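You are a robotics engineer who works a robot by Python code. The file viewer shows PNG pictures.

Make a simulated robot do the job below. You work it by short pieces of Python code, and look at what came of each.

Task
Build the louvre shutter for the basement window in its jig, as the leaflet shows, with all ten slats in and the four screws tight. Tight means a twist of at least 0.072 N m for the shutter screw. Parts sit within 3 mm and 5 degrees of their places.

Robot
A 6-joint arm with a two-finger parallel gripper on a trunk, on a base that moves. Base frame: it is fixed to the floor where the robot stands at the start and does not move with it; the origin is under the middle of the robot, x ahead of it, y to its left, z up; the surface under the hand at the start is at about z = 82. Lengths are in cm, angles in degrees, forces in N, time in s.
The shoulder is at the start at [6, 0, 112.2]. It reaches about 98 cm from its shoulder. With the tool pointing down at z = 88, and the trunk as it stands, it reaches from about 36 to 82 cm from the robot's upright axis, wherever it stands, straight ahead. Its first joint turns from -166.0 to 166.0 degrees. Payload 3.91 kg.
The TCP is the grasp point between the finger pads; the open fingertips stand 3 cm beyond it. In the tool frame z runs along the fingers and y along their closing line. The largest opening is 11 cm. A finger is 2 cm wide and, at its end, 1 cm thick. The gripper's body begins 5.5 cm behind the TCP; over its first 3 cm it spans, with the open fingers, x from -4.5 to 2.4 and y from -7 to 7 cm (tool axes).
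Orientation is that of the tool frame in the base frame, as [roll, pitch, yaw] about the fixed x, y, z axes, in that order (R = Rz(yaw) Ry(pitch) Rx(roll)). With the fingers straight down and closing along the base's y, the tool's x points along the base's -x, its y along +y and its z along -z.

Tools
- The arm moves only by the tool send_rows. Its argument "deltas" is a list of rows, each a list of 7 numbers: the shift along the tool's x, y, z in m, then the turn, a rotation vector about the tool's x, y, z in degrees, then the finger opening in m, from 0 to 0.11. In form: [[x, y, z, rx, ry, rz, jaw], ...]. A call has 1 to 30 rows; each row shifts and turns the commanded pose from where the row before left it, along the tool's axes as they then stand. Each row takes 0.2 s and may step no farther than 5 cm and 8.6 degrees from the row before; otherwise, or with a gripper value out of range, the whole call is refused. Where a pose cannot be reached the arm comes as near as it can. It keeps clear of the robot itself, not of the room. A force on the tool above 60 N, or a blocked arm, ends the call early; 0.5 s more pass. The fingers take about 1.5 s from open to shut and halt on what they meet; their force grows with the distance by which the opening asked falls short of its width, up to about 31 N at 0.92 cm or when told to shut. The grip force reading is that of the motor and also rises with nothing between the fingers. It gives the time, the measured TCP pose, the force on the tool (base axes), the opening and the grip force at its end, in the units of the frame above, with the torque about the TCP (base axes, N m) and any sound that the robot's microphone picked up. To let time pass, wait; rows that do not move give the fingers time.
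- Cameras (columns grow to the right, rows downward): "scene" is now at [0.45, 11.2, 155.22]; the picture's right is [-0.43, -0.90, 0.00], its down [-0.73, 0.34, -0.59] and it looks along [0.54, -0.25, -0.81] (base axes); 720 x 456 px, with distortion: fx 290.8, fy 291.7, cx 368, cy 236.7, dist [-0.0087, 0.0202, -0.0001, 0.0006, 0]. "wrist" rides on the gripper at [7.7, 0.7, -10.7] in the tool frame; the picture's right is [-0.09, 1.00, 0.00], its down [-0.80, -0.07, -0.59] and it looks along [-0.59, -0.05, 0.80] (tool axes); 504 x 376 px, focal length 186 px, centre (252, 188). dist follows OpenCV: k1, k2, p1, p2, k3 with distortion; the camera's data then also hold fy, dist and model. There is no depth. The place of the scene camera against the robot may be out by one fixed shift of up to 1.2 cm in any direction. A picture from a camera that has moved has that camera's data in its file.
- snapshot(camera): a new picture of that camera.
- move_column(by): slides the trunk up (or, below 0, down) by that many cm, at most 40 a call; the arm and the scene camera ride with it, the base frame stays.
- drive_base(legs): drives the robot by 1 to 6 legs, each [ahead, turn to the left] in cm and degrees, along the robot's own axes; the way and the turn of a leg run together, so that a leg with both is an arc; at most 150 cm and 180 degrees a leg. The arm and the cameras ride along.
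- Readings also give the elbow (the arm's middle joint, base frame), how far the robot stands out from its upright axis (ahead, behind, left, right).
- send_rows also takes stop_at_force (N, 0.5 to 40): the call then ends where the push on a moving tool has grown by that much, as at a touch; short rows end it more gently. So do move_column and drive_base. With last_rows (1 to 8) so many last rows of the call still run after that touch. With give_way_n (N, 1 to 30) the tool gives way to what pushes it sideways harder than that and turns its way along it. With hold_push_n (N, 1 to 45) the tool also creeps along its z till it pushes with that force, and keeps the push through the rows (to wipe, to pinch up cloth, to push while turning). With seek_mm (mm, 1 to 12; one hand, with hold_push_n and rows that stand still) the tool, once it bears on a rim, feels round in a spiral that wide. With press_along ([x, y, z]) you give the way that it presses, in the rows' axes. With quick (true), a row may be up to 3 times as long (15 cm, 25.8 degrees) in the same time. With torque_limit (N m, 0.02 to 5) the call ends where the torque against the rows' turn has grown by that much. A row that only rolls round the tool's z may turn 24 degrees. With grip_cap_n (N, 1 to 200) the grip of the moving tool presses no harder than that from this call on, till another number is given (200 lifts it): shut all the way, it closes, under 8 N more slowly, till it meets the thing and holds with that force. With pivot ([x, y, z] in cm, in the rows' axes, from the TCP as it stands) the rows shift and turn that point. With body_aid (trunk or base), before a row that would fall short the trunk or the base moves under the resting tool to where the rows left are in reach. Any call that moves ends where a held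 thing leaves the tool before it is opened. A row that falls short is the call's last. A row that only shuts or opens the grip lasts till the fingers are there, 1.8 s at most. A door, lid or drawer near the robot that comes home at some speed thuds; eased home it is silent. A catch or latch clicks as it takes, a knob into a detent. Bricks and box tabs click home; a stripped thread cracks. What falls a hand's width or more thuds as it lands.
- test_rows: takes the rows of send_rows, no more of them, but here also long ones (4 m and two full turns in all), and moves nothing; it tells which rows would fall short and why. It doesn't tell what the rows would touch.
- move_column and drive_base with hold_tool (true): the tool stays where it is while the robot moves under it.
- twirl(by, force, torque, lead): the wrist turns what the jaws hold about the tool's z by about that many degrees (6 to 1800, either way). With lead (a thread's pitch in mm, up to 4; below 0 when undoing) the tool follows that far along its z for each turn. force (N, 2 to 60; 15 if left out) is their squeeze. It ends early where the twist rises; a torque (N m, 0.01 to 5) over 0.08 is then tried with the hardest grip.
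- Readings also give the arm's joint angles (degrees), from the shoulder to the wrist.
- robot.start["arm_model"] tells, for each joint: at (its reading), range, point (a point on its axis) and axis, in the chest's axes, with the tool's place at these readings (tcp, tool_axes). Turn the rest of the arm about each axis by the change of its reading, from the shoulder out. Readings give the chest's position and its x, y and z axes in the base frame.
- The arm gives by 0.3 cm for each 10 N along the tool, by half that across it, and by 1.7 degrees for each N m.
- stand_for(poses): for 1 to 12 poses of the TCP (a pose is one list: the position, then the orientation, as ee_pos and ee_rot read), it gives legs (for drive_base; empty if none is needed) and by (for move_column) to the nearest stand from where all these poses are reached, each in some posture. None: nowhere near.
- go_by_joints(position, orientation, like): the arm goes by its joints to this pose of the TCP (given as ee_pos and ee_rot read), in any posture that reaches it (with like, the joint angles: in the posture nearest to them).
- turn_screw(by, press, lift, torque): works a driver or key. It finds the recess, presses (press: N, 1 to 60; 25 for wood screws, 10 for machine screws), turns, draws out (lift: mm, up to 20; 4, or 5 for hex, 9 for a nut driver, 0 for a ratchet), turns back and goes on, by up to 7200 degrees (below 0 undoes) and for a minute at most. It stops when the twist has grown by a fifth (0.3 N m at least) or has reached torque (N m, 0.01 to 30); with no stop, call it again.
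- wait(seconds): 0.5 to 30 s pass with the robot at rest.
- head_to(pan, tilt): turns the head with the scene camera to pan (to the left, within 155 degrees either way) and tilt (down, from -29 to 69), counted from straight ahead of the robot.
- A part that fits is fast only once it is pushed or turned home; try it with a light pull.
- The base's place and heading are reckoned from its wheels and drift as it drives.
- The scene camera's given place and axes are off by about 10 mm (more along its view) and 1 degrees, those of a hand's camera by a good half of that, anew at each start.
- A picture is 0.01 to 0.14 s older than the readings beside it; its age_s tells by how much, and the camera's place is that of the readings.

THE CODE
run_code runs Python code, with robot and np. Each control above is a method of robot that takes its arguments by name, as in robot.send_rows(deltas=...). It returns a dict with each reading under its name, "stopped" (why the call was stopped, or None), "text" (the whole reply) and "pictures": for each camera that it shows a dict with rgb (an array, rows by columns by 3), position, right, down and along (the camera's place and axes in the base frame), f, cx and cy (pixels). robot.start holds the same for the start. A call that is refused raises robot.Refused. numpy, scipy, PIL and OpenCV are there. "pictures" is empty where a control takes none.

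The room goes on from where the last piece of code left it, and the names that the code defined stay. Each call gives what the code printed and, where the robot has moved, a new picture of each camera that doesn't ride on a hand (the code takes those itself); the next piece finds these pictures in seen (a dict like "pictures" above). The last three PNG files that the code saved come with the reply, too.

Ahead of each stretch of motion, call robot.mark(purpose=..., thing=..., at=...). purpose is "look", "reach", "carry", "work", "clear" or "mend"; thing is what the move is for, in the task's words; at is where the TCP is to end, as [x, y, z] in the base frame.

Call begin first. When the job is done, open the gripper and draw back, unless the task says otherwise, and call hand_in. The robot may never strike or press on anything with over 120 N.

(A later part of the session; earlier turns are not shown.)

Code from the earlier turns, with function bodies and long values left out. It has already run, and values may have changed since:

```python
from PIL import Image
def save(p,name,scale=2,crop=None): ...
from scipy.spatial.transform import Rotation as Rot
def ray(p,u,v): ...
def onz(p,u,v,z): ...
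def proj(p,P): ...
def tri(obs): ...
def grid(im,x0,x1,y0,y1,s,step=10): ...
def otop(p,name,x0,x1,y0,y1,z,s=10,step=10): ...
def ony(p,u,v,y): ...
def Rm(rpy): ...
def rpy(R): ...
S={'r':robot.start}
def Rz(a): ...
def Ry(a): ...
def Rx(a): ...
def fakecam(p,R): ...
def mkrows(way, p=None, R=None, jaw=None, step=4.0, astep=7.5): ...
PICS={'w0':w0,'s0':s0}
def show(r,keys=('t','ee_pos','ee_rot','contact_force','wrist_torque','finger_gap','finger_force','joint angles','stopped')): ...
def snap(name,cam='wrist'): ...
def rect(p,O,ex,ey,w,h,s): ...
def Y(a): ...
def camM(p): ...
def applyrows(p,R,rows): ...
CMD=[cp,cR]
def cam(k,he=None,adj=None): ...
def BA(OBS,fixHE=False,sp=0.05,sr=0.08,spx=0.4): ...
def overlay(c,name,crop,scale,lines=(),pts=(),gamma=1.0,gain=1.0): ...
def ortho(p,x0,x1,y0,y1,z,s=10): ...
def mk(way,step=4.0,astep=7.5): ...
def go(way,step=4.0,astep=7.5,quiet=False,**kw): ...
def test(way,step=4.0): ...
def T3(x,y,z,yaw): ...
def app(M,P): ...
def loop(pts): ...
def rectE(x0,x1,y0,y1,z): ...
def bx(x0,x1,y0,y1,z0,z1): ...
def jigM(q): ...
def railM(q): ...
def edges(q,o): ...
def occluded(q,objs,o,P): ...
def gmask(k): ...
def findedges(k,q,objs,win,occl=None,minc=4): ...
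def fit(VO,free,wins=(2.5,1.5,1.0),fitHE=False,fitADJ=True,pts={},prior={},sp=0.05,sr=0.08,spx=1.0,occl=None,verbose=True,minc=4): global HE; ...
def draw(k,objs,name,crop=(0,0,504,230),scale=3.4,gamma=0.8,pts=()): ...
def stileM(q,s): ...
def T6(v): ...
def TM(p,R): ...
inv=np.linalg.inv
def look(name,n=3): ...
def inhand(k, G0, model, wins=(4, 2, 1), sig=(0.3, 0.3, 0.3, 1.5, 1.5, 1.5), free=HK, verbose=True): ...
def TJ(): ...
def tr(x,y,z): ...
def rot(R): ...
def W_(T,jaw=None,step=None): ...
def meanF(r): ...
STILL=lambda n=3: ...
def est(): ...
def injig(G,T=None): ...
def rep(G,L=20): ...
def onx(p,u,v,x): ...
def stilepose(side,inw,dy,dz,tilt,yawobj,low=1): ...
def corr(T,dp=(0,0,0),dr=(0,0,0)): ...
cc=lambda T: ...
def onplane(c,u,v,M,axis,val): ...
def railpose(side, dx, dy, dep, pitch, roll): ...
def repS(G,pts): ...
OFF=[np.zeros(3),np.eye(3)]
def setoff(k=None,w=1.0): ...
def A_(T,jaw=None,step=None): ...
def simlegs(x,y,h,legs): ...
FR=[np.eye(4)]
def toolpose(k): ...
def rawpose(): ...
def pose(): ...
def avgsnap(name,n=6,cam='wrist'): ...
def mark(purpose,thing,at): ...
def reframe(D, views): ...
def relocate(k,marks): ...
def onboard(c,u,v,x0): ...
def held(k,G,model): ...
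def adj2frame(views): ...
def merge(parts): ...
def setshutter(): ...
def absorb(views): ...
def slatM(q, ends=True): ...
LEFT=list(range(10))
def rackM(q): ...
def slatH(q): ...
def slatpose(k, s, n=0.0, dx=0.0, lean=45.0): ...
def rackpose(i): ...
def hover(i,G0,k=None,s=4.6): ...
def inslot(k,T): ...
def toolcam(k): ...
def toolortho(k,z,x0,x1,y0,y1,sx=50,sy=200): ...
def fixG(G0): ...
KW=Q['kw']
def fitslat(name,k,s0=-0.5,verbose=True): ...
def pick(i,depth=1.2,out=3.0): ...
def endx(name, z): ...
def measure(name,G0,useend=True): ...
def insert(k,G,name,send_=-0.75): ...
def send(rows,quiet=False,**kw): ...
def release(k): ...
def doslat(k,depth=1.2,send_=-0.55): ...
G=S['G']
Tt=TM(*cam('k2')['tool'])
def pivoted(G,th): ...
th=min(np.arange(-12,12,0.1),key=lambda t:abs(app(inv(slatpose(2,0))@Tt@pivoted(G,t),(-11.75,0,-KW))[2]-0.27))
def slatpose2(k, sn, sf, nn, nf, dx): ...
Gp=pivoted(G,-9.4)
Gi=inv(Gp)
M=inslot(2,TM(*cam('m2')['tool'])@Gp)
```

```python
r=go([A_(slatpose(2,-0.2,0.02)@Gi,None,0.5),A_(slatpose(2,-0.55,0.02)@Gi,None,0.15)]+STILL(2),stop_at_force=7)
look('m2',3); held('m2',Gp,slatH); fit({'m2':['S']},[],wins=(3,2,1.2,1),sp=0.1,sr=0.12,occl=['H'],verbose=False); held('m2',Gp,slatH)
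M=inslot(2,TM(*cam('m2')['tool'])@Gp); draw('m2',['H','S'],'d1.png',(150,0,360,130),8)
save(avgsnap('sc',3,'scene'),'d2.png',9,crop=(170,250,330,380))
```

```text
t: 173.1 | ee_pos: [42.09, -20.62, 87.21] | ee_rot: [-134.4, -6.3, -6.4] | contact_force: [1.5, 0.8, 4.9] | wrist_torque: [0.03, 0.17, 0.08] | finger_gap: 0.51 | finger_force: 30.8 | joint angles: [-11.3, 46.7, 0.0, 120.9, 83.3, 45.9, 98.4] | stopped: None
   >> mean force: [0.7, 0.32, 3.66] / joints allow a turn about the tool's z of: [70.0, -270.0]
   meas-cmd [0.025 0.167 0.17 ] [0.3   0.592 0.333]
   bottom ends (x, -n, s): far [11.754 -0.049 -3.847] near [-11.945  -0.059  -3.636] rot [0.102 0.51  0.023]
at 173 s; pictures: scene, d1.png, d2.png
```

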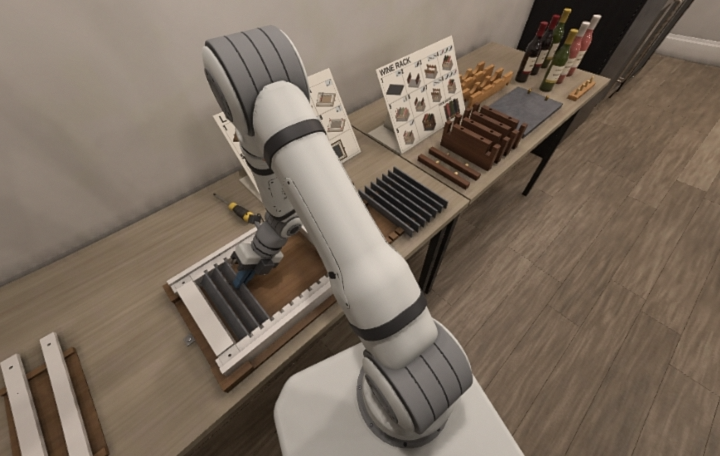

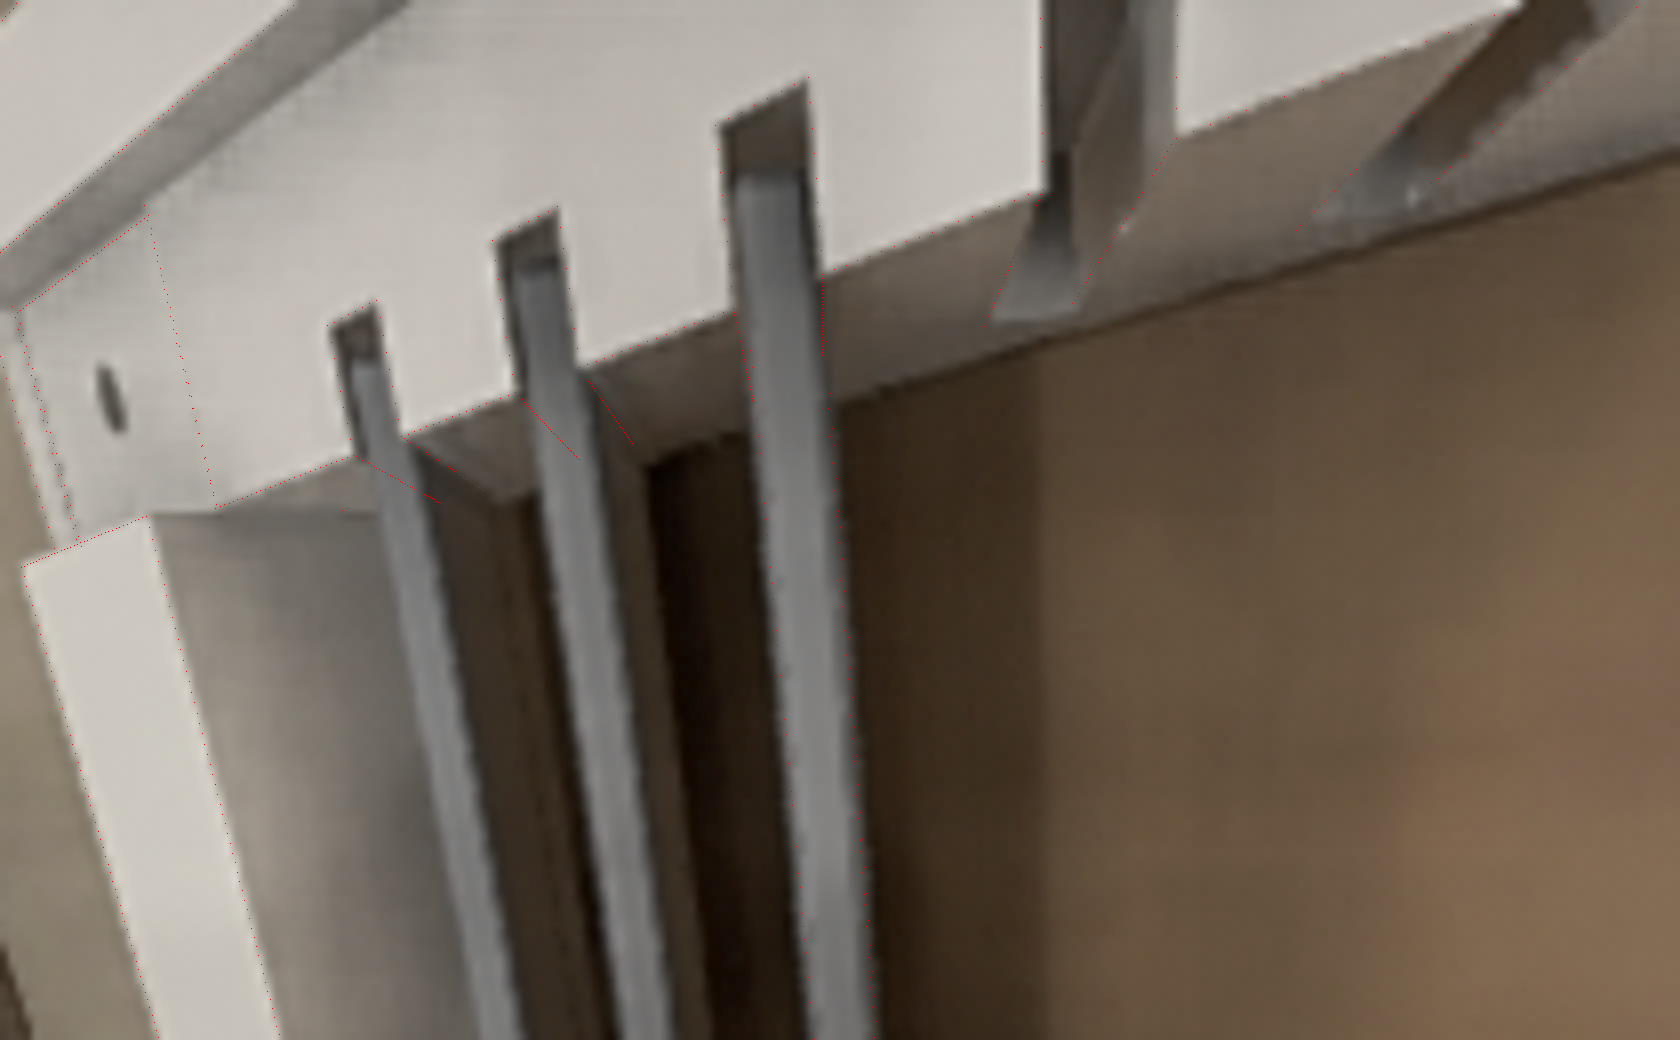

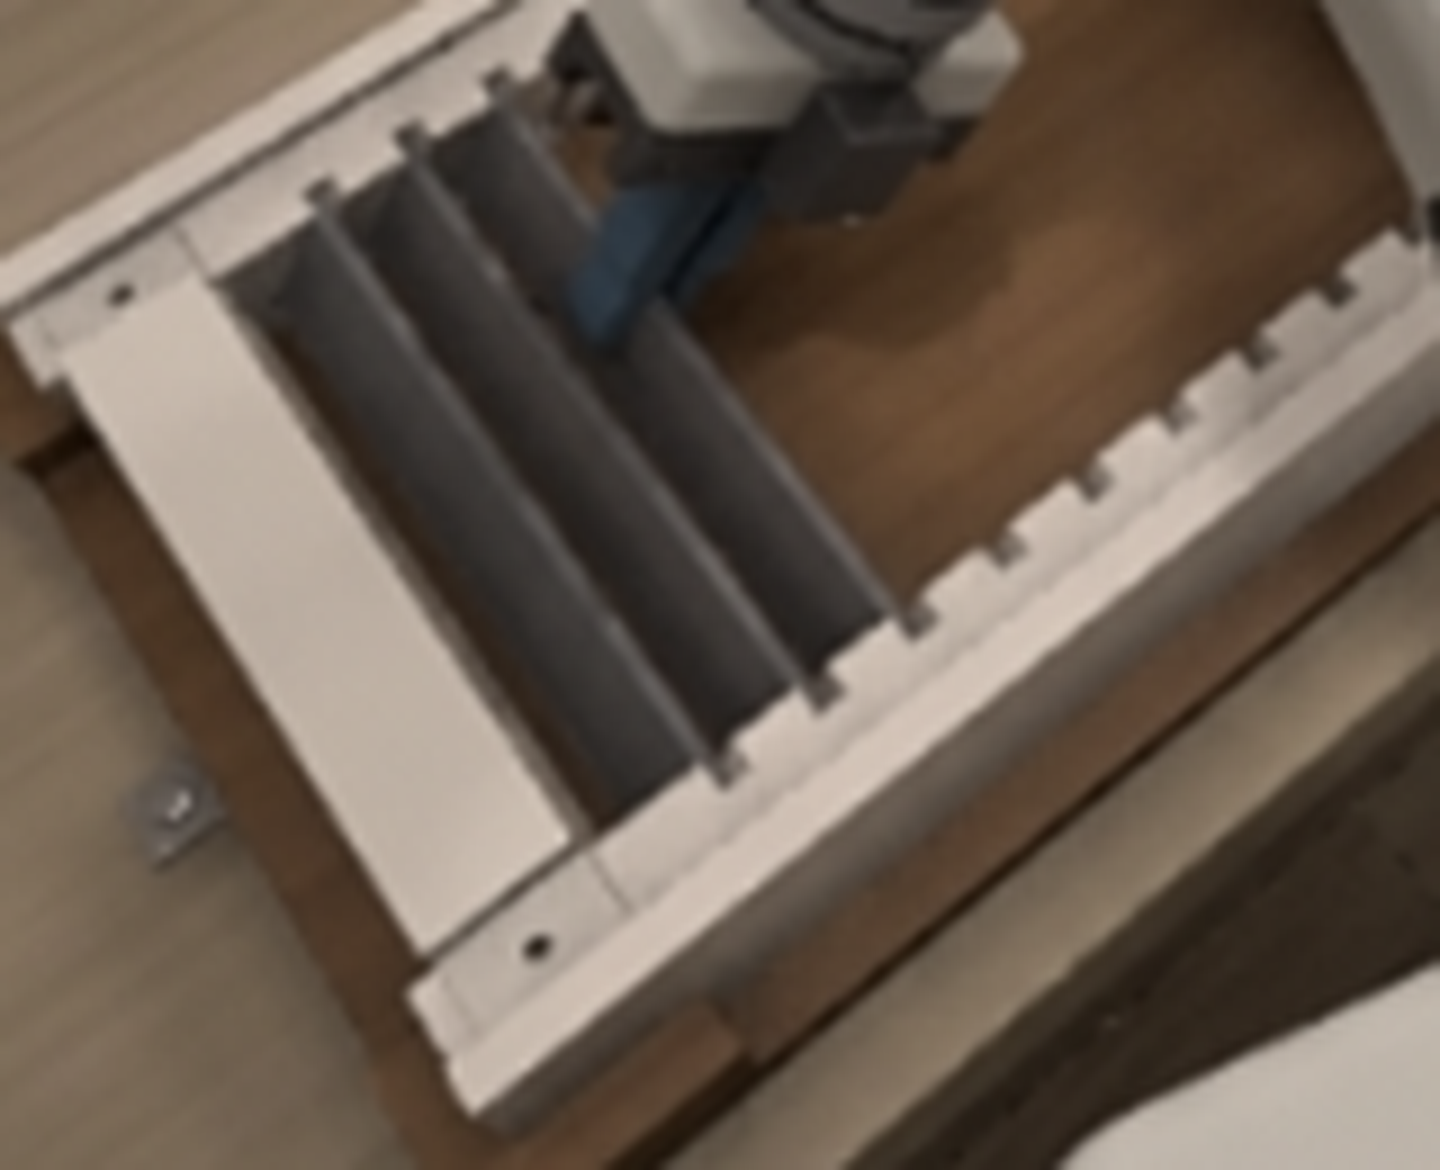

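```python
CMD[0]=CMD[0]+[0.07,0.19,-0.12]; POFF=np.array([0.05,0.0,-0.25])
def hover(i,G0):
    k=i; Gi=inv(G0)
    go([(None,None,0.0)],quiet=True); print('   gap',S['r']['finger_gap'],S['r']['finger_force'])
    if i in LEFT: LEFT.remove(i)
    TH=slatpose2(k,0.9,1.8,-0.15,-0.15,0.2)@Gi; mark('carry','slat',(slatpose(k,-0.5)@Gi)[:3,3])
    p=CMD[0].copy(); mid=(p+TH[:3,3])/2; mid[2]=96.5
    Rmid=Rot.from_rotvec(0.65*Rot.from_matrix(TH[:3,:3]@CMD[1].T).as_rotvec()).as_matrix()@CMD[1]
    go([(p+[0,0,2.2],None,None,1.5),(p+[0,1,6.5],None,None),(mid,Rmid,None),A_(slatpose2(k,3.0,3.9,-0.15,-0.15,0.2)@Gi),A_(TH,None,1.2),(None,None,None)])
    return G0
def enter(k,G,name,sin=-0.8):
    inslot(k,TM(*cam(name)['tool'])@G); setoff(name); Gi=inv(G)
    OFF[1]=Rot.from_rotvec(0.8*Rot.from_matrix(OFF[1]).as_rotvec()).as_matrix()
    P=lambda *a:slatpose2(k,*a)@Gi
    r=go([A_(P(0.2,1.15,-0.12,-0.12,0.2),None,0.4),A_(P(-0.1,0.9,0.13,-0.1,0.2),None,0.15),A_(P(-0.6,0.45,0.1,-0.1,0.2),None,0.25),
          A_(P(-0.65,0.2,0.08,-0.08,0.0),None,0.12),A_(P(-0.7,-0.1,0.07,0.07,0.0),None,0.12),A_(P(sin,sin,0.05,0.05,0.0),None,0.22)]+STILL(2),stop_at_force=5)
    tq=np.array(r['wrist_torque'])@FR[0][:3,:3].T@slatpose(k,0)[:3,1]; F=meanF(r)@FR[0][:3,:3].T@slatpose(k,0)[:3,:3]
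    print('   entered: torque about normal %.2f'%tq,'force (x,-n,s)',F)
    return (not r['stopped']) and abs(tq)<0.14 and F[2]<1.6,F
def home(k,G,F,send_=-0.55):
    Gi=inv(G); n=0.05-np.clip(F[1]-0.3,-2,3)/45
    r=go([A_(slatpose(k,send_+0.35,n)@Gi,None,0.5),A_(slatpose(k,send_,n)@Gi,None,0.17)]+STILL(1),stop_at_force=10)
    G2=measure('k%d'%k,G,False); M=inslot(k,TM(*cam('k%d'%k)['tool'])@G2); print('   top',M[:3,3])
    return M[2,3]<send_+0.3
def doslat(k,depth=1.2,send_=-0.55):
    G0=pick(k,depth)
    if abs(G0[1,3])>0.3 or abs(G0[2,3]-(3-depth))>0.3: print('pick off'); return False
    OFF[0]=np.array([0.0,0.03,-0.15]); OFF[1]=np.eye(3)
    G0=hover(k,fixG(G0))
    if not 0.4<S['r']['finger_gap']<0.6: print('gap off'); return False
    G=measure('i%d'%k,G0); S['G']=G
    ok,F=enter(k,G,'i%d'%k)
    return ok and home(k,G,F,send_)
release(2); k=3; ok=doslat(k); print(ok)
if 'k%d'%k in PICS: draw('k%d'%k,['H','S'],'d1.png',(130,0,360,130),7)
```

```text
pick 3 slat in tool [-2.83   0.179  1.668] [179.746   0.325  -0.158] adj [0.077 0.017 0.052 0.017 0.015 0.02 ] F [0.8, 0.3, 0.0]
   gap 0.52 30.9
t: 182.7 | ee_pos: [42.27, -27.11, 91.14] | ee_rot: [-135.0, -1.1, -1.7] | contact_force: [-0.3, -0.6, 0.1] | wrist_torque: [-0.01, 0.01, 0.03] | finger_gap: 0.51 | finger_force: 30.9 | joint angles: [-3.7, 43.3, 0.0, 115.1, 60.1, 52.9, 115.3] | stopped: None
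   >> joints allow a turn about the tool's z of: [50.0, -280.0]
   meas-cmd [-0.092  0.017  0.179] [-0.011  0.209 -0.224]
   adj [ 0.021 -0.072 -0.053 -0.007  0.224 -0.013]
   bottom ends (x, -n, s): far [12.035  0.034  1.82 ] near [-11.649   0.248   0.981] rot [-0.036 -2.029 -0.517]
   OFF [ 0.05   0.08  -0.159] [ 0.037 -0.47   0.263]
t: 185.9 | ee_pos: [42.26, -25.63, 89.47] | ee_rot: [-135.1, -0.2, 0.1] | contact_force: [0.8, 0.1, -0.9] | wrist_torque: [-0.05, 0.04, -0.03] | finger_gap: 0.51 | finger_force: 31.0 | joint angles: [-5.7, 45.8, 0.0, 113.9, 60.2, 52.5, 115.1] | stopped: None
   >> mean force: [0.37, -0.35, -0.08] / joints allow a turn about the tool's z of: [50.0, -280.0]
   meas-cmd [-0.091 -0.006  0.254] [-0.126 -0.055 -0.173]
   entered: torque about normal 0.01 force (x,-n,s) [ 0.371 -0.303  0.19 ]
t: 188.6 | ee_pos: [42.24, -23.47, 87.39] | ee_rot: [-135.0, 0.1, 0.3] | contact_force: [-1.0, -3.8, 4.9] | wrist_torque: [0.02, 0.04, -0.03] | finger_gap: 0.51 | finger_force: 31.1 | joint angles: [-8.2, 48.4, 0.0, 113.9, 64.0, 50.6, 112.7] | stopped: None
   >> joints allow a turn about the tool's z of: [60.0, -280.0]
   meas-cmd [-0.117 -0.007  0.354] [-0.029  0.246  0.027]
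   adj [ 0.001 -0.177 -0.103 -0.068  0.124  0.016]
   bottom ends (x, -n, s): far [11.835  0.007 -3.81 ] near [-11.865  -0.061  -3.77 ] rot [-0.081  0.096  0.165]
   top [-0.009 -0.022 -0.47 ]
True
at 189 s; pictures: scene, d1.png
```

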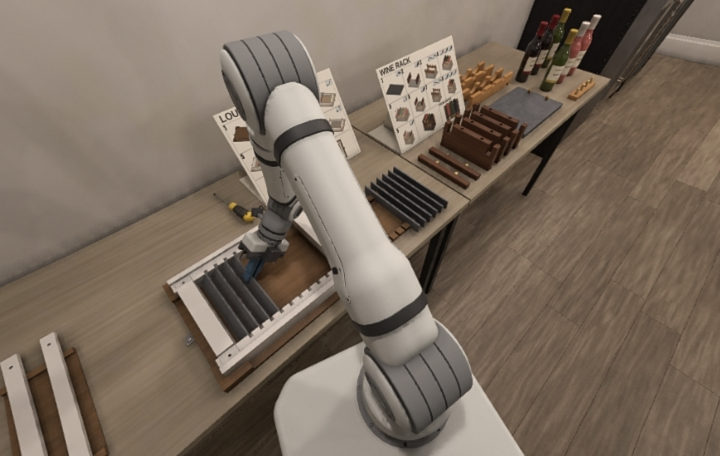

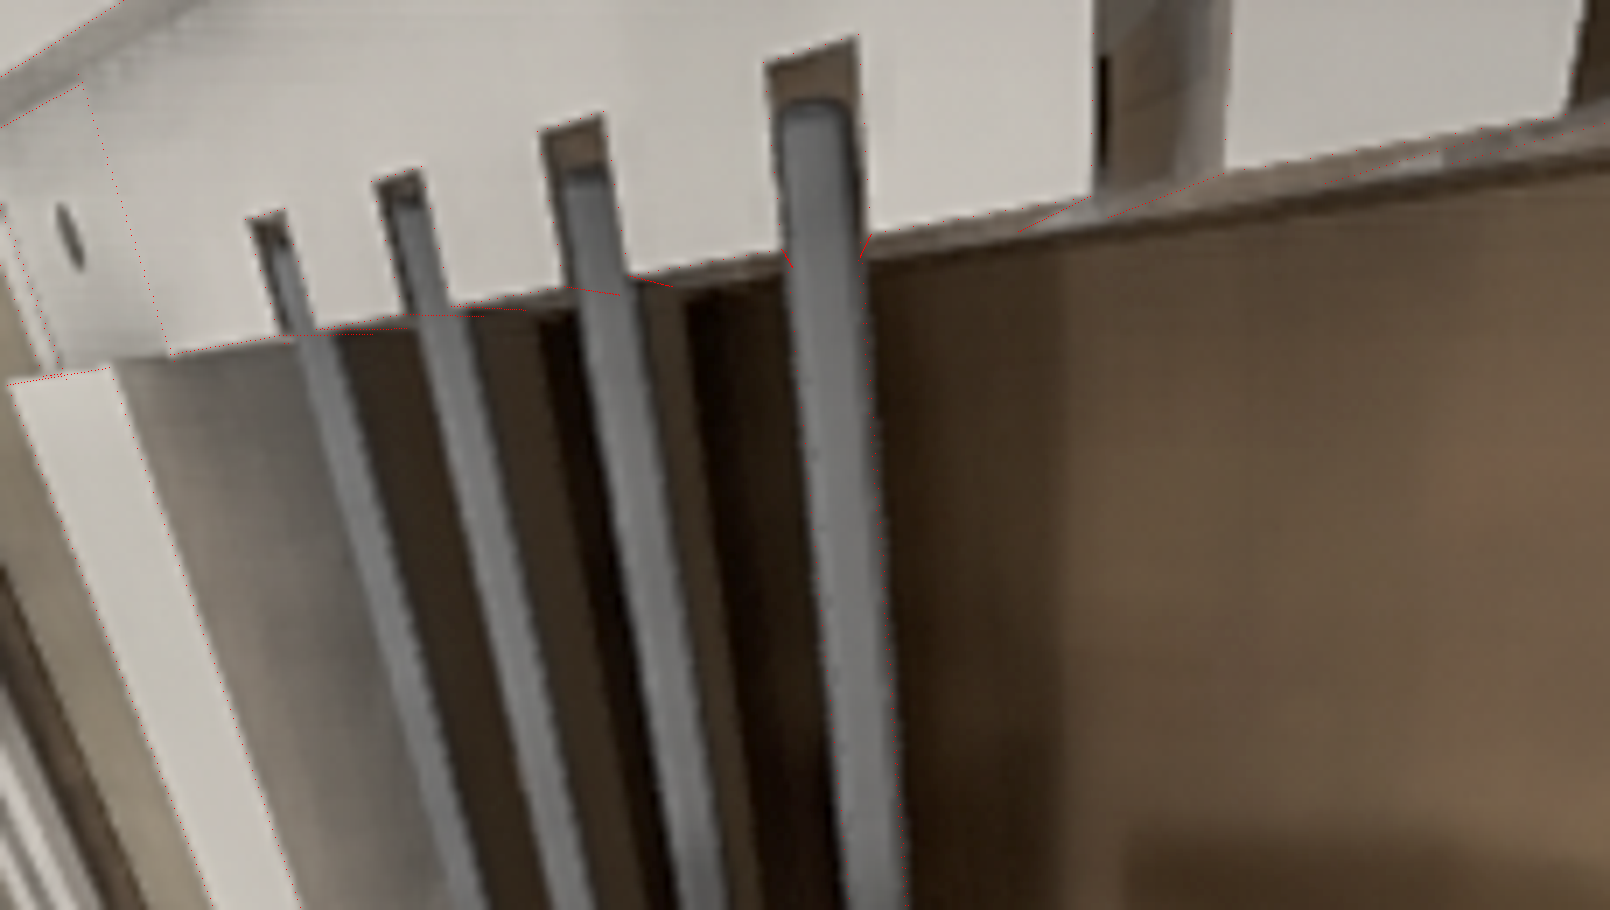

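```python
POFF=np.array([0.05,-0.12,-0.17])
for k in(4,5,6):
    release(k-1); ok=doslat(k,send_=-0.52)
    if not ok: break
print(k,ok)
if 'k%d'%k in PICS: draw('k%d'%k,['H','S'],'d1.png',(100,0,460,130),4.6)
```

```text
pick 4 slat in tool [-2.905  0.194  1.646] [179.758  -0.074   0.069] adj [0.107 0.072 0.078 0.051 0.036 0.035] F [0.4, 1.0, 0.5]
   gap 0.49 31.2
t: 198.2 | ee_pos: [42.37, -29.83, 90.99] | ee_rot: [-134.8, -1.1, -2.0] | contact_force: [-0.3, 0.4, -0.6] | wrist_torque: [-0.06, 0.01, -0.01] | finger_gap: 0.49 | finger_force: 31.2 | joint angles: [-0.5, 43.8, 0.0, 113.7, 57.4, 54.4, 115.4] | stopped: None
   >> joints allow a turn about the tool's z of: [50.0, -280.0]
   meas-cmd [-0.048  0.097  0.03 ] [ 0.19   0.486 -0.238]
   adj [ 0.024 -0.172  0.003 -0.011  0.157  0.062]
   bottom ends (x, -n, s): far [12.04   0.099  1.729] near [-11.645   0.348   0.945] rot [ 0.143 -1.896 -0.603]
   OFF [ 0.006 -0.012 -0.154] [-0.142 -0.621  0.225]
t: 201.4 | ee_pos: [42.32, -28.38, 89.43] | ee_rot: [-135.0, -0.6, -0.3] | contact_force: [-0.5, 0.3, 0.1] | wrist_torque: [0.0, 0.03, -0.08] | finger_gap: 0.49 | finger_force: 31.2 | joint angles: [-2.4, 46.1, 0.0, 113.0, 58.0, 53.5, 114.4] | stopped: None
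   >> mean force: [0.39, 0.26, 0.0] / joints allow a turn about the tool's z of: [50.0, -280.0]
   meas-cmd [-0.071  0.134  0.211] [ 0.116 -0.052 -0.26 ]
   entered: torque about normal -0.04 force (x,-n,s) [ 0.389  0.185 -0.185]
t: 203.6 | ee_pos: [42.35, -26.22, 87.38] | ee_rot: [-134.7, -0.3, 0.1] | contact_force: [0.4, 0.5, 1.0] | wrist_torque: [-0.05, 0.04, -0.04] | finger_gap: 0.49 | finger_force: 30.9 | joint angles: [-4.8, 48.8, 0.0, 112.8, 61.1, 52.0, 112.6] | stopped: None
   >> joints allow a turn about the tool's z of: [60.0, -280.0]
   meas-cmd [-0.048  0.147  0.312] [0.414 0.251 0.142]
   adj [-0.036 -0.14  -0.093 -0.075  0.22   0.007]
   bottom ends (x, -n, s): far [11.824  0.018 -3.836] near [-11.876  -0.044  -3.742] rot [0.194 0.227 0.15 ]
   top [-0.013 -0.024 -0.469]
pick 5 slat in tool [-2.64   0.056  1.788] [179.662   0.312  -0.159] adj [ 0.065  0.085  0.018 -0.021  0.026  0.007] F [-1.1, 0.4, 0.4]
   gap 0.47 31.4
t: 213.0 | ee_pos: [42.16, -32.55, 91.35] | ee_rot: [-134.6, -1.2, -1.4] | contact_force: [-1.2, -0.2, -0.6] | wrist_torque: [-0.01, 0.0, -0.01] | finger_gap: 0.47 | finger_force: 30.9 | joint angles: [2.6, 44.3, 0.0, 112.0, 54.0, 56.5, 115.5] | stopped: None
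   >> joints allow a turn about the tool's z of: [50.0, -280.0]
   meas-cmd [0.008 0.258 0.309] [0.387 0.111 0.094]
   adj [-0.013 -0.115 -0.115  0.01   0.203 -0.008]
   bottom ends (x, -n, s): far [12.135  0.379  1.725] near [-11.552   0.459   0.949] rot [ 0.411 -1.876 -0.194]
   OFF [-0.054 -0.148 -0.289] [-0.41  -0.34  -0.085]
t: 215.6 | ee_pos: [41.77, -31.86, 90.1] | ee_rot: [-135.2, -1.4, -1.6] | contact_force: [1.9, 1.2, 2.2] | wrist_torque: [0.13, -0.1, -0.25] | finger_gap: 0.47 | finger_force: 30.8 | joint angles: [1.9, 45.4, 0.0, 113.1, 55.9, 54.5, 113.5] | stopped: stopped in row 10: the force on the tool changed by as much as was asked; the commanded pose now lies on the row's line, as far along as the tool got
   >> joints allow a turn about the tool's z of: [50.0, -280.0] / stopped in row 10: the force on the tool changed by as much as was asked; the commanded pose now lies on the row's line, as far along as the tool got
   meas-cmd [0.009 0.227 0.093] [ 0.114  0.029 -0.487]
   entered: torque about normal -0.25 force (x,-n,s) [1.896 2.408 0.703]
5 False
at 216 s; pictures: scene
```

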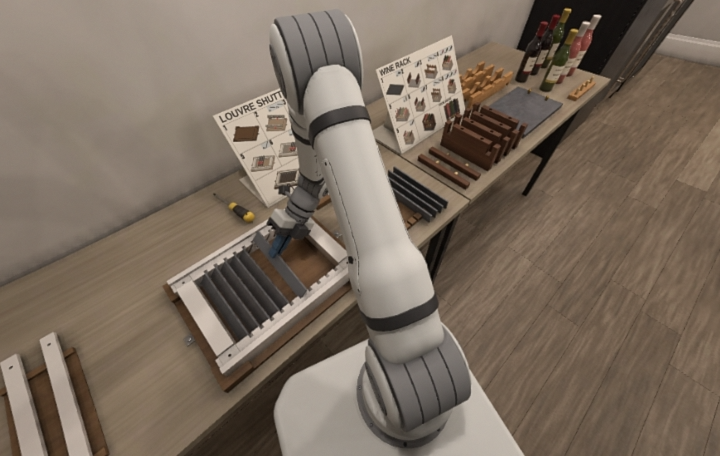

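```python
G=measure('m5',S['G'],False); M=inslot(5,TM(*cam('m5')['tool'])@G); print(endx('m5',G[2,3]),G[0,3]+11.86)
Mc=inv(slatpose(5,0))@TM(CMD[0]-OFF[0],OFF[1].T@CMD[1])@G; print('asked',[app(Mc,(x,0,-KW)) for x in(11.85,-11.85)])
Image.fromarray(np.vstack([draw('m5',['H','S'],None,(130,0,400,100),6),draw('i5',['S'],None,(130,0,400,100),6)])).save('d1.png')
```

```text
adj [-0.011 -0.167 -0.107  0.061  0.185 -0.009]
   bottom ends (x, -n, s): far [11.802 -0.174  0.309] near [-11.88   -0.061  -0.612] rot [-0.092 -2.227 -0.273]
(np.float64(9.290000000000001), np.float64(-9.622898830023768)) 9.26409774769543
asked [array([11.732,  0.183,  0.464]), array([-11.957,   0.103,  -0.261])]
at 216 s; pictures: d1.png
```

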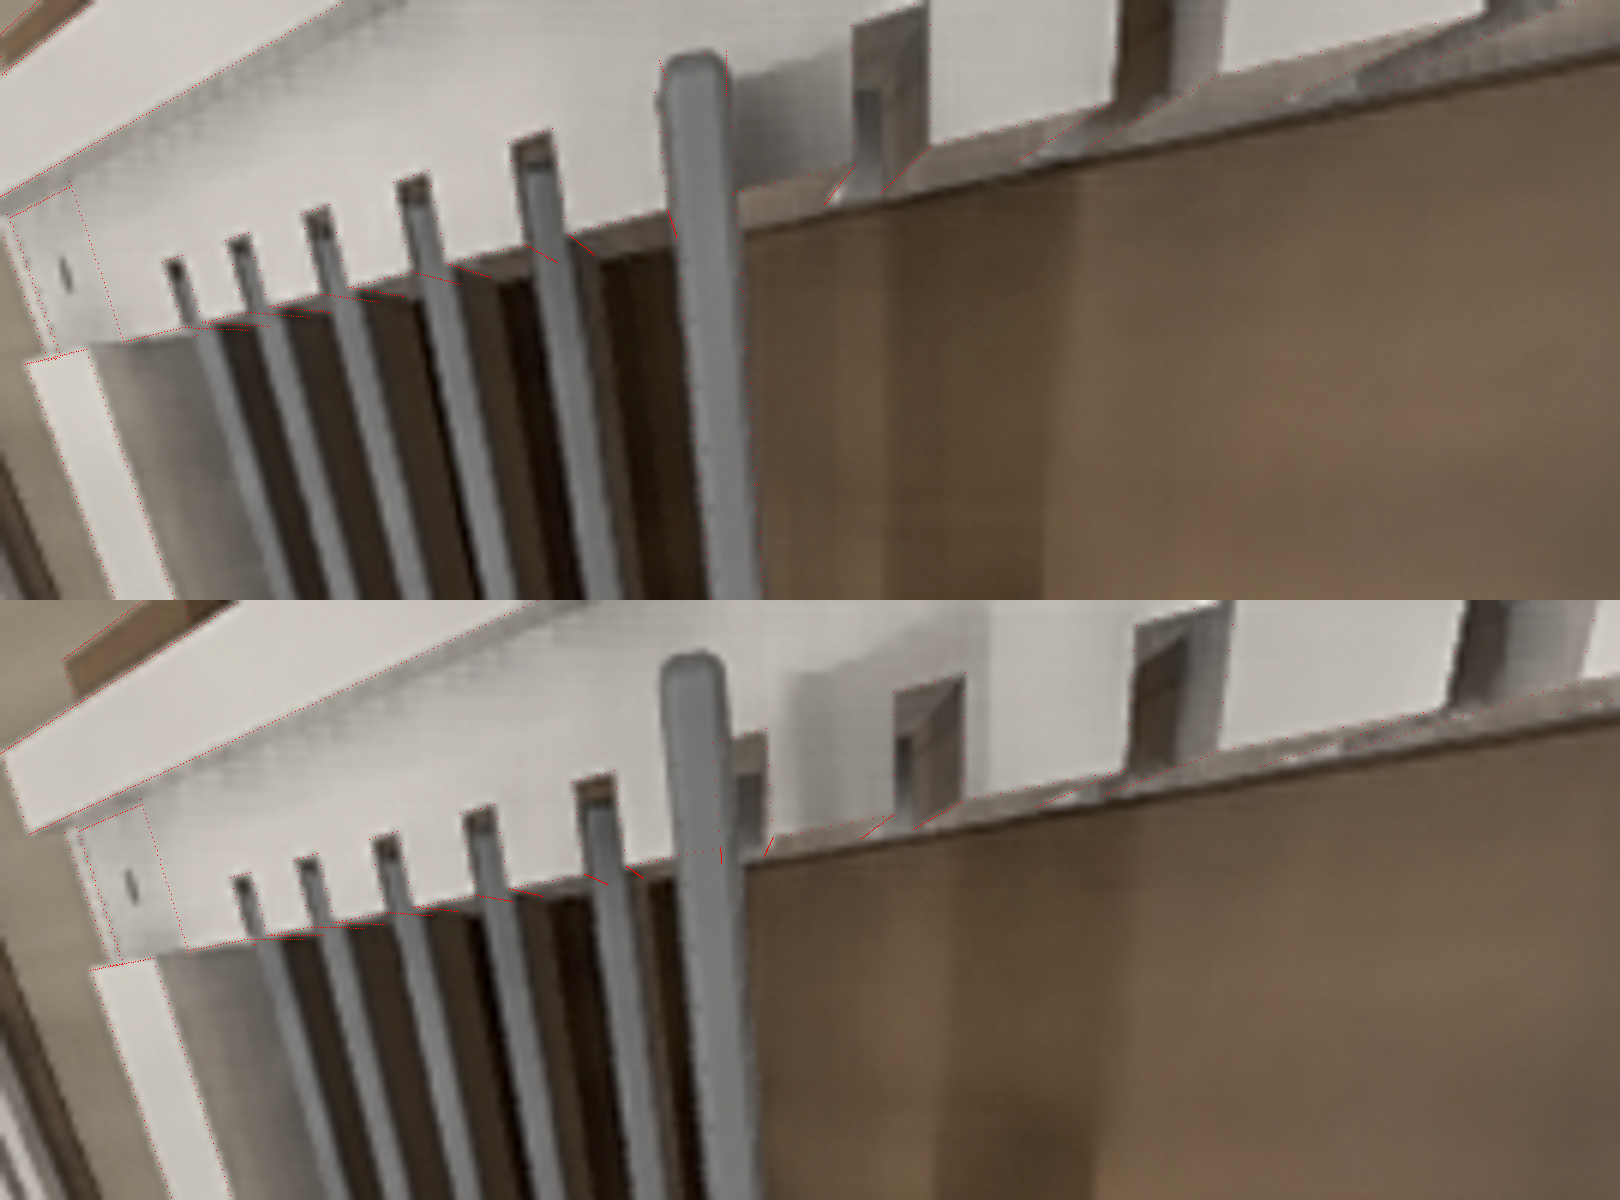

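```python
setoff('m5'); Gi=inv(G); k=5; P=lambda *a:slatpose2(k,*a)@Gi
def entered(k,r):
    tq=np.array(r['wrist_torque'])@FR[0][:3,:3].T@slatpose(k,0)[:3,1]; F=meanF(r)@FR[0][:3,:3].T@slatpose(k,0)[:3,:3]
    print('   entered: torque about normal %.2f'%tq,'force (x,-n,s)',F)
    return (not r['stopped']) and abs(tq)<0.14 and F[2]<1.6,F
r=go([A_(P(-0.6,0.35,-0.02,-0.12,0.02),None,0.1),A_(P(-0.7,-0.1,0.0,0.01,0.03),None,0.12),A_(P(-0.8,-0.8,0.0,0.0,0.03),None,0.22)]+STILL(2),stop_at_force=6)
ok,F=entered(k,r)
if ok:
    _h=home; n=-np.clip(F[1]-0.3,-2,3)/45
    OFF[0]=OFF[0]+slatpose(k,0)[:3,1]*0.05
    ok=home(k,G,F,-0.52); draw('k5',['H','S'],'d1.png',(100,0,460,130),4.6)
print(ok)
```

```text
OFF [-0.085 -0.122  0.068] [-0.237 -0.267  0.6  ]
t: 218.0 | ee_pos: [42.07, -31.3, 89.47] | ee_rot: [-135.0, 0.3, 0.5] | contact_force: [0.4, -0.4, -0.5] | wrist_torque: [-0.03, 0.01, 0.0] | finger_gap: 0.47 | finger_force: 31.2 | joint angles: [0.7, 46.8, 0.0, 111.0, 53.4, 55.8, 115.9] | stopped: None
   >> mean force: [-0.21, -0.34, -0.36] / joints allow a turn about the tool's z of: [50.0, -280.0]
   meas-cmd [ 0.038  0.176 -0.095] [ 0.235  0.347 -0.153]
   entered: torque about normal 0.01 force (x,-n,s) [-0.209 -0.495 -0.014]
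t: 220.3 | ee_pos: [42.08, -29.16, 87.39] | ee_rot: [-135.0, 0.3, 0.5] | contact_force: [0.7, -1.6, 1.6] | wrist_torque: [-0.04, -0.03, -0.01] | finger_gap: 0.47 | finger_force: 31.0 | joint angles: [-1.6, 49.0, 0.0, 111.5, 56.9, 53.5, 113.7] | stopped: None
   >> joints allow a turn about the tool's z of: [60.0, -280.0]
   meas-cmd [ 0.072  0.179 -0.013] [ 0.235  0.347 -0.153]
   adj [ 0.031 -0.13  -0.005 -0.072  0.225 -0.006]
   bottom ends (x, -n, s): far [11.883 -0.021 -3.842] near [-11.816  -0.047  -3.638] rot [-0.077  0.494  0.063]
   top [ 0.062 -0.029 -0.42 ]
True
at 220 s; pictures: scene, d1.png
```

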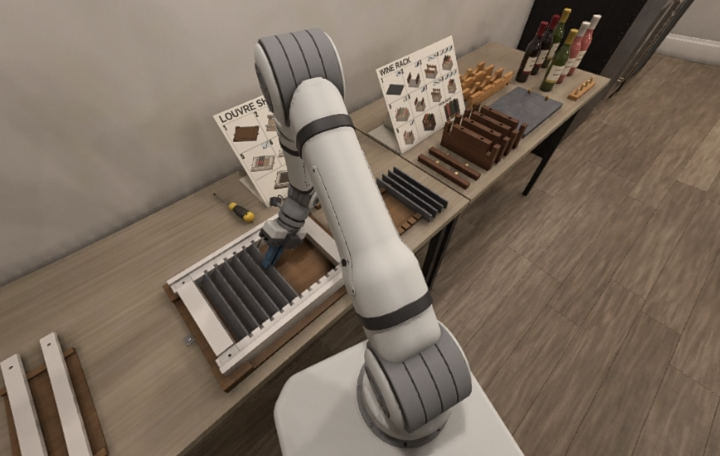

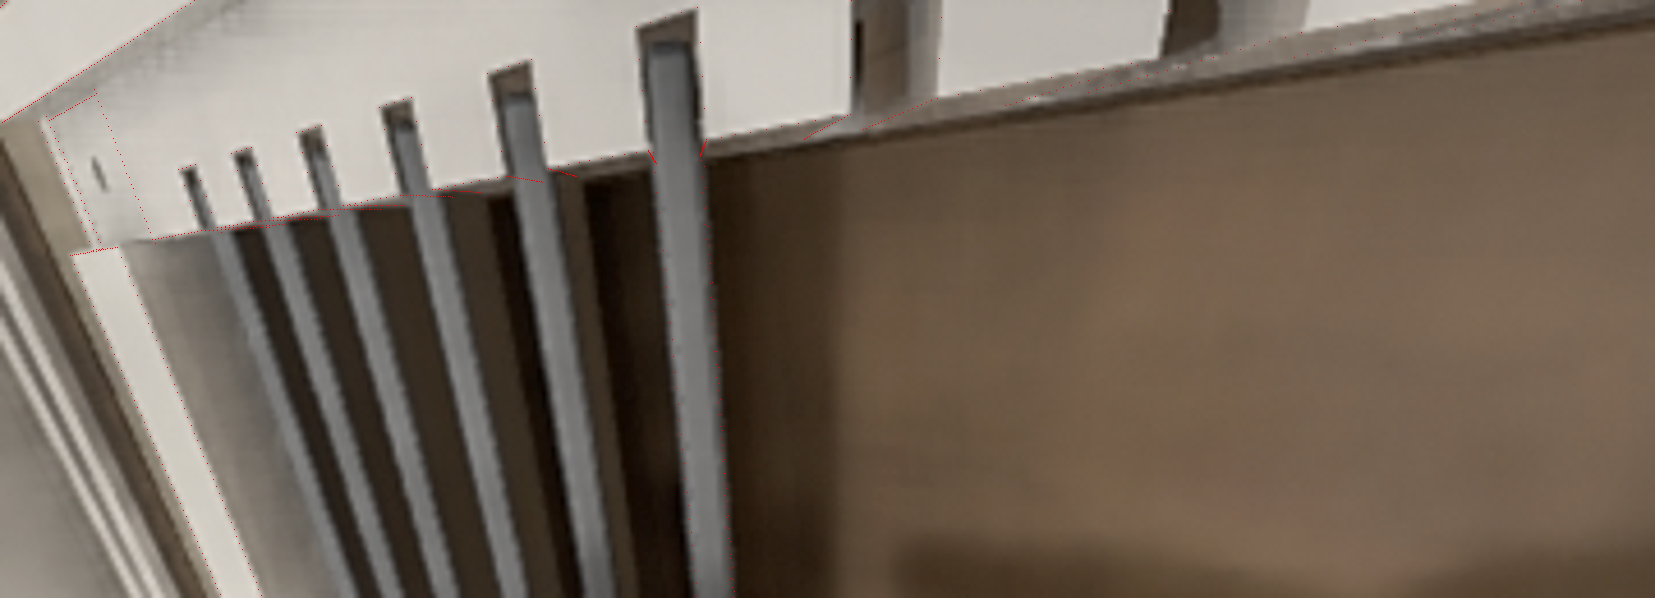

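```python
CMD[0]=CMD[0]+[0.12,0.11,-0.28]; CMD[1]=Rot.from_rotvec([0.15,0.25,0],degrees=True).as_matrix()@CMD[1]
POFF=np.array([0.12,-0.15,-0.17])
def hover(i,G0,lift=0.):
    k=i; Gi=inv(G0)
    go([(None,None,0.0)],quiet=True); print('   gap',S['r']['finger_gap'],S['r']['finger_force'])
    if i in LEFT: LEFT.remove(i)
    P=lambda s:slatpose2(k,s,s+0.9,-0.13,-0.13,0.2)@Gi; TH=P(0.9); mark('carry','slat',(slatpose(k,-0.5)@Gi)[:3,3])
    p=CMD[0].copy(); mid=(p+TH[:3,3])/2; mid[2]=96.5+lift
    Rmid=Rot.from_rotvec(0.65*Rot.from_matrix(TH[:3,:3]@CMD[1].T).as_rotvec()).as_matrix()@CMD[1]
    go([(p+[0,0,2.2],None,None,1.5),(p+[0,1,6.5],None,None),(mid,Rmid,None),A_(P(4.0)),A_(P(1.7),None,1.2),A_(TH,None,0.3)]+STILL(2))
    return G0
def enter(k,G,name,sin=-0.8):
    M=inslot(k,TM(*cam(name)['tool'])@G); setoff(name); Gi=inv(G)
    P=lambda *a:slatpose2(k,*a)@Gi
    e=[app(M,(x,0,-KW))[1]-0.13 for x in(11.85,-11.85)]
    OFF[1]=Rot.from_rotvec(0.8*Rot.from_matrix(OFF[1]).as_rotvec()).as_matrix()
    if max(abs(e[0]),abs(e[1]))>0.14:
        go([A_(P(0.45,1.35,-0.13,-0.13,0.2),None,0.2)]+STILL(1),quiet=True); measure(name,G,False); inslot(k,TM(*cam(name)['tool'])@G); setoff(name)
    r=go([A_(P(0.2,1.15,-0.12,-0.12,0.2),None,0.4),A_(P(-0.1,0.9,0.12,-0.1,0.2),None,0.15),A_(P(-0.6,0.5,0.09,-0.1,0.2),None,0.25),
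          A_(P(-0.65,0.25,0.07,-0.1,0.02),None,0.12),A_(P(-0.7,-0.1,0.06,0.06,0.02),None,0.12),A_(P(sin,sin,0.05,0.05,0.02),None,0.22)]+STILL(2),stop_at_force=7)
    return entered(k,r)
def doslat(k,depth=1.2,send_=-0.55):
    G0=pick(k,depth)
    if abs(G0[1,3])>0.35 or abs(G0[2,3]-(3-depth))>0.3: print('pick off'); return False
    OFF[0]=np.array([0.05,0.04,-0.16]); OFF[1]=Rot.from_rotvec([-0.07,-0.3,0.15],degrees=True).as_matrix()
    G0=hover(k,fixG(G0))
    if not 0.4<S['r']['finger_gap']<0.6: print('gap off'); return False
    G=measure('i%d'%k,G0); S['G']=G
    ok,F=enter(k,G,'i%d'%k)
    return ok and home(k,G,F,send_)
for k,dp in((6,1.1),(7,0.9)):
    release(k-1); ok=doslat(k,dp,send_=-0.52)
    if not ok: break
print(k,ok)
if 'k%d'%k in PICS: draw('k%d'%k,['H','S'],'d1.png')
```

```text
pick 6 slat in tool [-2.735  0.011  1.978] [179.76    0.137   0.133] adj [0.091 0.107 0.03  0.125 0.031 0.008] F [-0.4, 0.5, -0.4]
   gap 0.49 31.2
t: 230.3 | ee_pos: [42.26, -35.55, 91.37] | ee_rot: [-135.1, -1.7, -1.8] | contact_force: [-0.2, -1.1, 0.2] | wrist_torque: [0.0, -0.02, 0.01] | finger_gap: 0.49 | finger_force: 31.0 | joint angles: [5.9, 44.9, 0.0, 110.2, 51.4, 57.6, 115.4] | stopped: None
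   >> mean force: [-0.13, 0.18, 0.13] / joints allow a turn about the tool's z of: [50.0, -280.0]
   meas-cmd [-0.016  0.205  0.21 ] [-0.053  0.044 -0.344]
   adj [-0.013 -0.18  -0.107  0.001  0.188 -0.004]
   bottom ends (x, -n, s): far [12.147  0.139  1.824] near [-11.533   0.171   0.849] rot [-0.059 -2.358 -0.079]
   OFF [ 0.068  0.014 -0.172] [-0.012 -0.228  0.336]
t: 233.7 | ee_pos: [41.98, -34.24, 89.68] | ee_rot: [-134.6, -0.2, 0.0] | contact_force: [-0.1, -0.7, 0.2] | wrist_torque: [0.0, 0.0, 0.0] | finger_gap: 0.49 | finger_force: 30.9 | joint angles: [4.2, 47.2, 0.0, 109.4, 51.3, 57.5, 115.4] | stopped: None
   >> mean force: [-0.08, -0.32, -0.35] / joints allow a turn about the tool's z of: [50.0, -280.0]
   meas-cmd [-0.232  0.075  0.252] [ 0.412 -0.111 -0.198]
   entered: torque about normal 0.00 force (x,-n,s) [-0.079 -0.474 -0.021]
t: 235.9 | ee_pos: [42.16, -32.09, 87.55] | ee_rot: [-134.5, -0.1, 0.1] | contact_force: [0.8, -2.3, 1.0] | wrist_torque: [-0.01, -0.03, -0.04] | finger_gap: 0.49 | finger_force: 31.2 | joint angles: [1.8, 49.5, 0.0, 109.9, 54.3, 55.2, 113.5] | stopped: None
   >> joints allow a turn about the tool's z of: [60.0, -280.0]
   meas-cmd [-0.039  0.089  0.283] [ 0.511 -0.01  -0.098]
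   adj [-0.016 -0.18  -0.046 -0.08   0.154  0.05 ]
   bottom ends (x, -n, s): far [11.883  0.036 -3.78 ] near [-11.817  -0.01   -3.72 ] rot [0.385 0.144 0.111]
   top [ 0.041 -0.009 -0.43 ]
pick 7 slat in tool [-2.638  0.136  1.982] [179.683   0.164  -0.231] adj [ 0.002  0.059 -0.023  0.096 -0.027 -0.094] F [-0.7, 0.0, -1.1]
   gap 0.47 31.1
t: 245.7 | ee_pos: [42.09, -38.41, 91.32] | ee_rot: [-135.1, -1.6, -1.7] | contact_force: [0.0, -0.4, 0.8] | wrist_torque: [0.01, -0.01, -0.01] | finger_gap: 0.47 | finger_force: 31.3 | joint angles: [8.7, 45.7, 0.0, 108.0, 48.6, 59.5, 115.5] | stopped: None
   >> mean force: [0.25, 0.11, -0.06] / joints allow a turn about the tool's z of: [50.0, -280.0]
   meas-cmd [-0.081  0.144  0.161] [-0.051  0.125 -0.263]
   adj [ 0.002 -0.096  0.016 -0.004  0.105  0.012]
   bottom ends (x, -n, s): far [11.976  0.198  1.77 ] near [-11.705   0.171   0.822] rot [-0.115 -2.292  0.066]
   OFF [ 0.052 -0.041 -0.176] [ 0.045 -0.174  0.189]
t: 249.1 | ee_pos: [42.09, -37.03, 89.63] | ee_rot: [-135.0, -0.2, 0.0] | contact_force: [-0.3, 1.9, -0.5] | wrist_torque: [0.02, 0.04, 0.01] | finger_gap: 0.47 | finger_force: 31.4 | joint angles: [6.9, 48.0, 0.0, 107.0, 48.2, 59.1, 116.3] | stopped: None
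   >> mean force: [-0.31, 1.02, 0.64] / joints allow a turn about the tool's z of: [50.0, -280.0]
   meas-cmd [-0.184  0.142  0.203] [-0.033 -0.177 -0.1  ]
   entered: torque about normal 0.04 force (x,-n,s) [-0.313  1.173 -0.268]
t: 251.3 | ee_pos: [42.3, -34.95, 87.6] | ee_rot: [-134.9, 0.1, 0.0] | contact_force: [-0.6, -2.1, 2.8] | wrist_torque: [0.0, 0.04, 0.05] | finger_gap: 0.47 | finger_force: 31.0 | joint angles: [4.7, 50.1, 0.0, 107.8, 51.1, 56.7, 114.4] | stopped: None
   >> joints allow a turn about the tool's z of: [50.0, -280.0]
   meas-cmd [0.041 0.061 0.309] [ 0.064  0.124 -0.1  ]
   adj [-0.019 -0.158 -0.024 -0.024  0.143  0.037]
   bottom ends (x, -n, s): far [11.9   -0.046 -3.75 ] near [-11.8    -0.045  -3.703] rot [ 0.085  0.113 -0.003]
   top [ 0.056 -0.05  -0.407]
7 True
at 251 s; pictures: scene, d1.png
```

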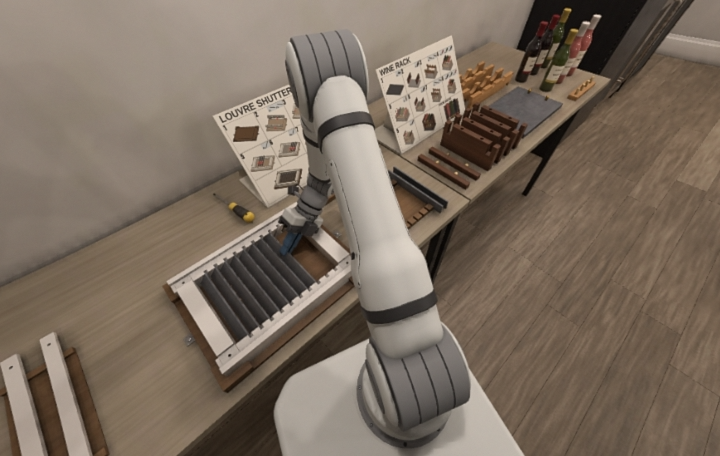

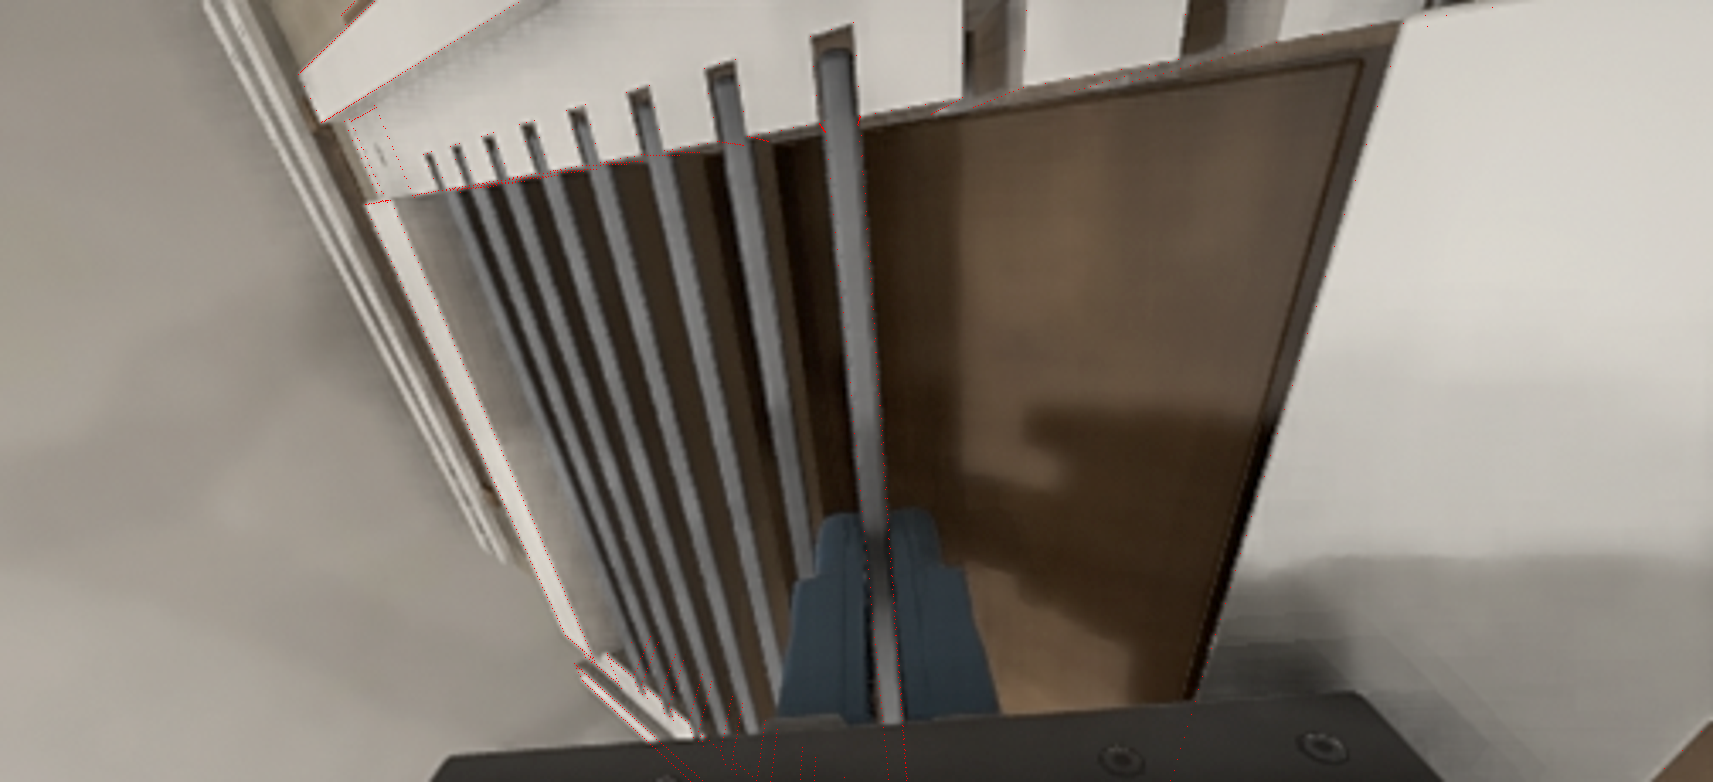

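```python
release(7); k=8; ok=doslat(8,0.85,send_=-0.5); print(ok)
if 'k8' in PICS: draw('k8',['H','S'],'d1.png')
```

```text
pick 8 slat in tool [-2.662  0.042  1.998] [179.955  -0.157  -0.333] adj [ 0.006  0.125  0.036  0.05  -0.01   0.036] F [0.2, -0.1, 1.7]
   gap 0.49 31.0
t: 261.7 | ee_pos: [42.15, -41.14, 91.25] | ee_rot: [-134.7, -1.9, -2.0] | contact_force: [0.7, 0.0, -0.4] | wrist_torque: [-0.03, 0.03, 0.01] | finger_gap: 0.49 | finger_force: 31.2 | joint angles: [11.5, 47.0, 0.0, 105.3, 46.4, 61.6, 115.8] | stopped: None
   >> mean force: [0.1, 0.02, -0.2] / joints allow a turn about the tool's z of: [50.0, -280.0]
   meas-cmd [-0.025  0.236  0.069] [ 0.34   0.042 -0.324]
   adj [-0.086 -0.159 -0.065  0.037  0.22   0.044]
   bottom ends (x, -n, s): far [12.016  0.145  1.601] near [-11.667   0.18    0.7  ] rot [ 0.318 -2.177 -0.086]
   OFF [ 0.014 -0.099 -0.02 ] [-0.388 -0.353  0.203]
t: 265.1 | ee_pos: [42.12, -39.88, 89.78] | ee_rot: [-135.2, -0.7, -0.2] | contact_force: [-0.1, -0.7, -0.4] | wrist_torque: [0.02, 0.04, -0.01] | finger_gap: 0.49 | finger_force: 30.6 | joint angles: [9.8, 48.6, 0.0, 105.1, 46.0, 60.5, 116.0] | stopped: None
   >> mean force: [-0.31, 0.48, 0.03] / joints allow a turn about the tool's z of: [50.0, -280.0]
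   meas-cmd [-0.109  0.172  0.176] [ 0.113 -0.308 -0.085]
   entered: torque about normal 0.02 force (x,-n,s) [-0.311  0.36  -0.318]
t: 267.3 | ee_pos: [42.08, -37.82, 87.6] | ee_rot: [-135.3, -0.4, -0.1] | contact_force: [0.9, -1.0, -0.2] | wrist_torque: [0.05, 0.11, 0.05] | finger_gap: 0.49 | finger_force: 31.4 | joint angles: [7.7, 50.5, 0.0, 106.1, 48.6, 57.9, 114.3] | stopped: None
   >> joints allow a turn about the tool's z of: [50.0, -280.0]
   meas-cmd [-0.134  0.095  0.13 ] [ 0.011 -0.008  0.014]
   adj [ 0.049 -0.139 -0.024 -0.     0.17  -0.037]
   bottom ends (x, -n, s): far [11.819 -0.019 -3.678] near [-11.881  -0.082  -3.694] rot [-0.233 -0.04   0.153]
   top [-0.033 -0.037 -0.366]
True
at 267 s; pictures: scene, d1.png
```

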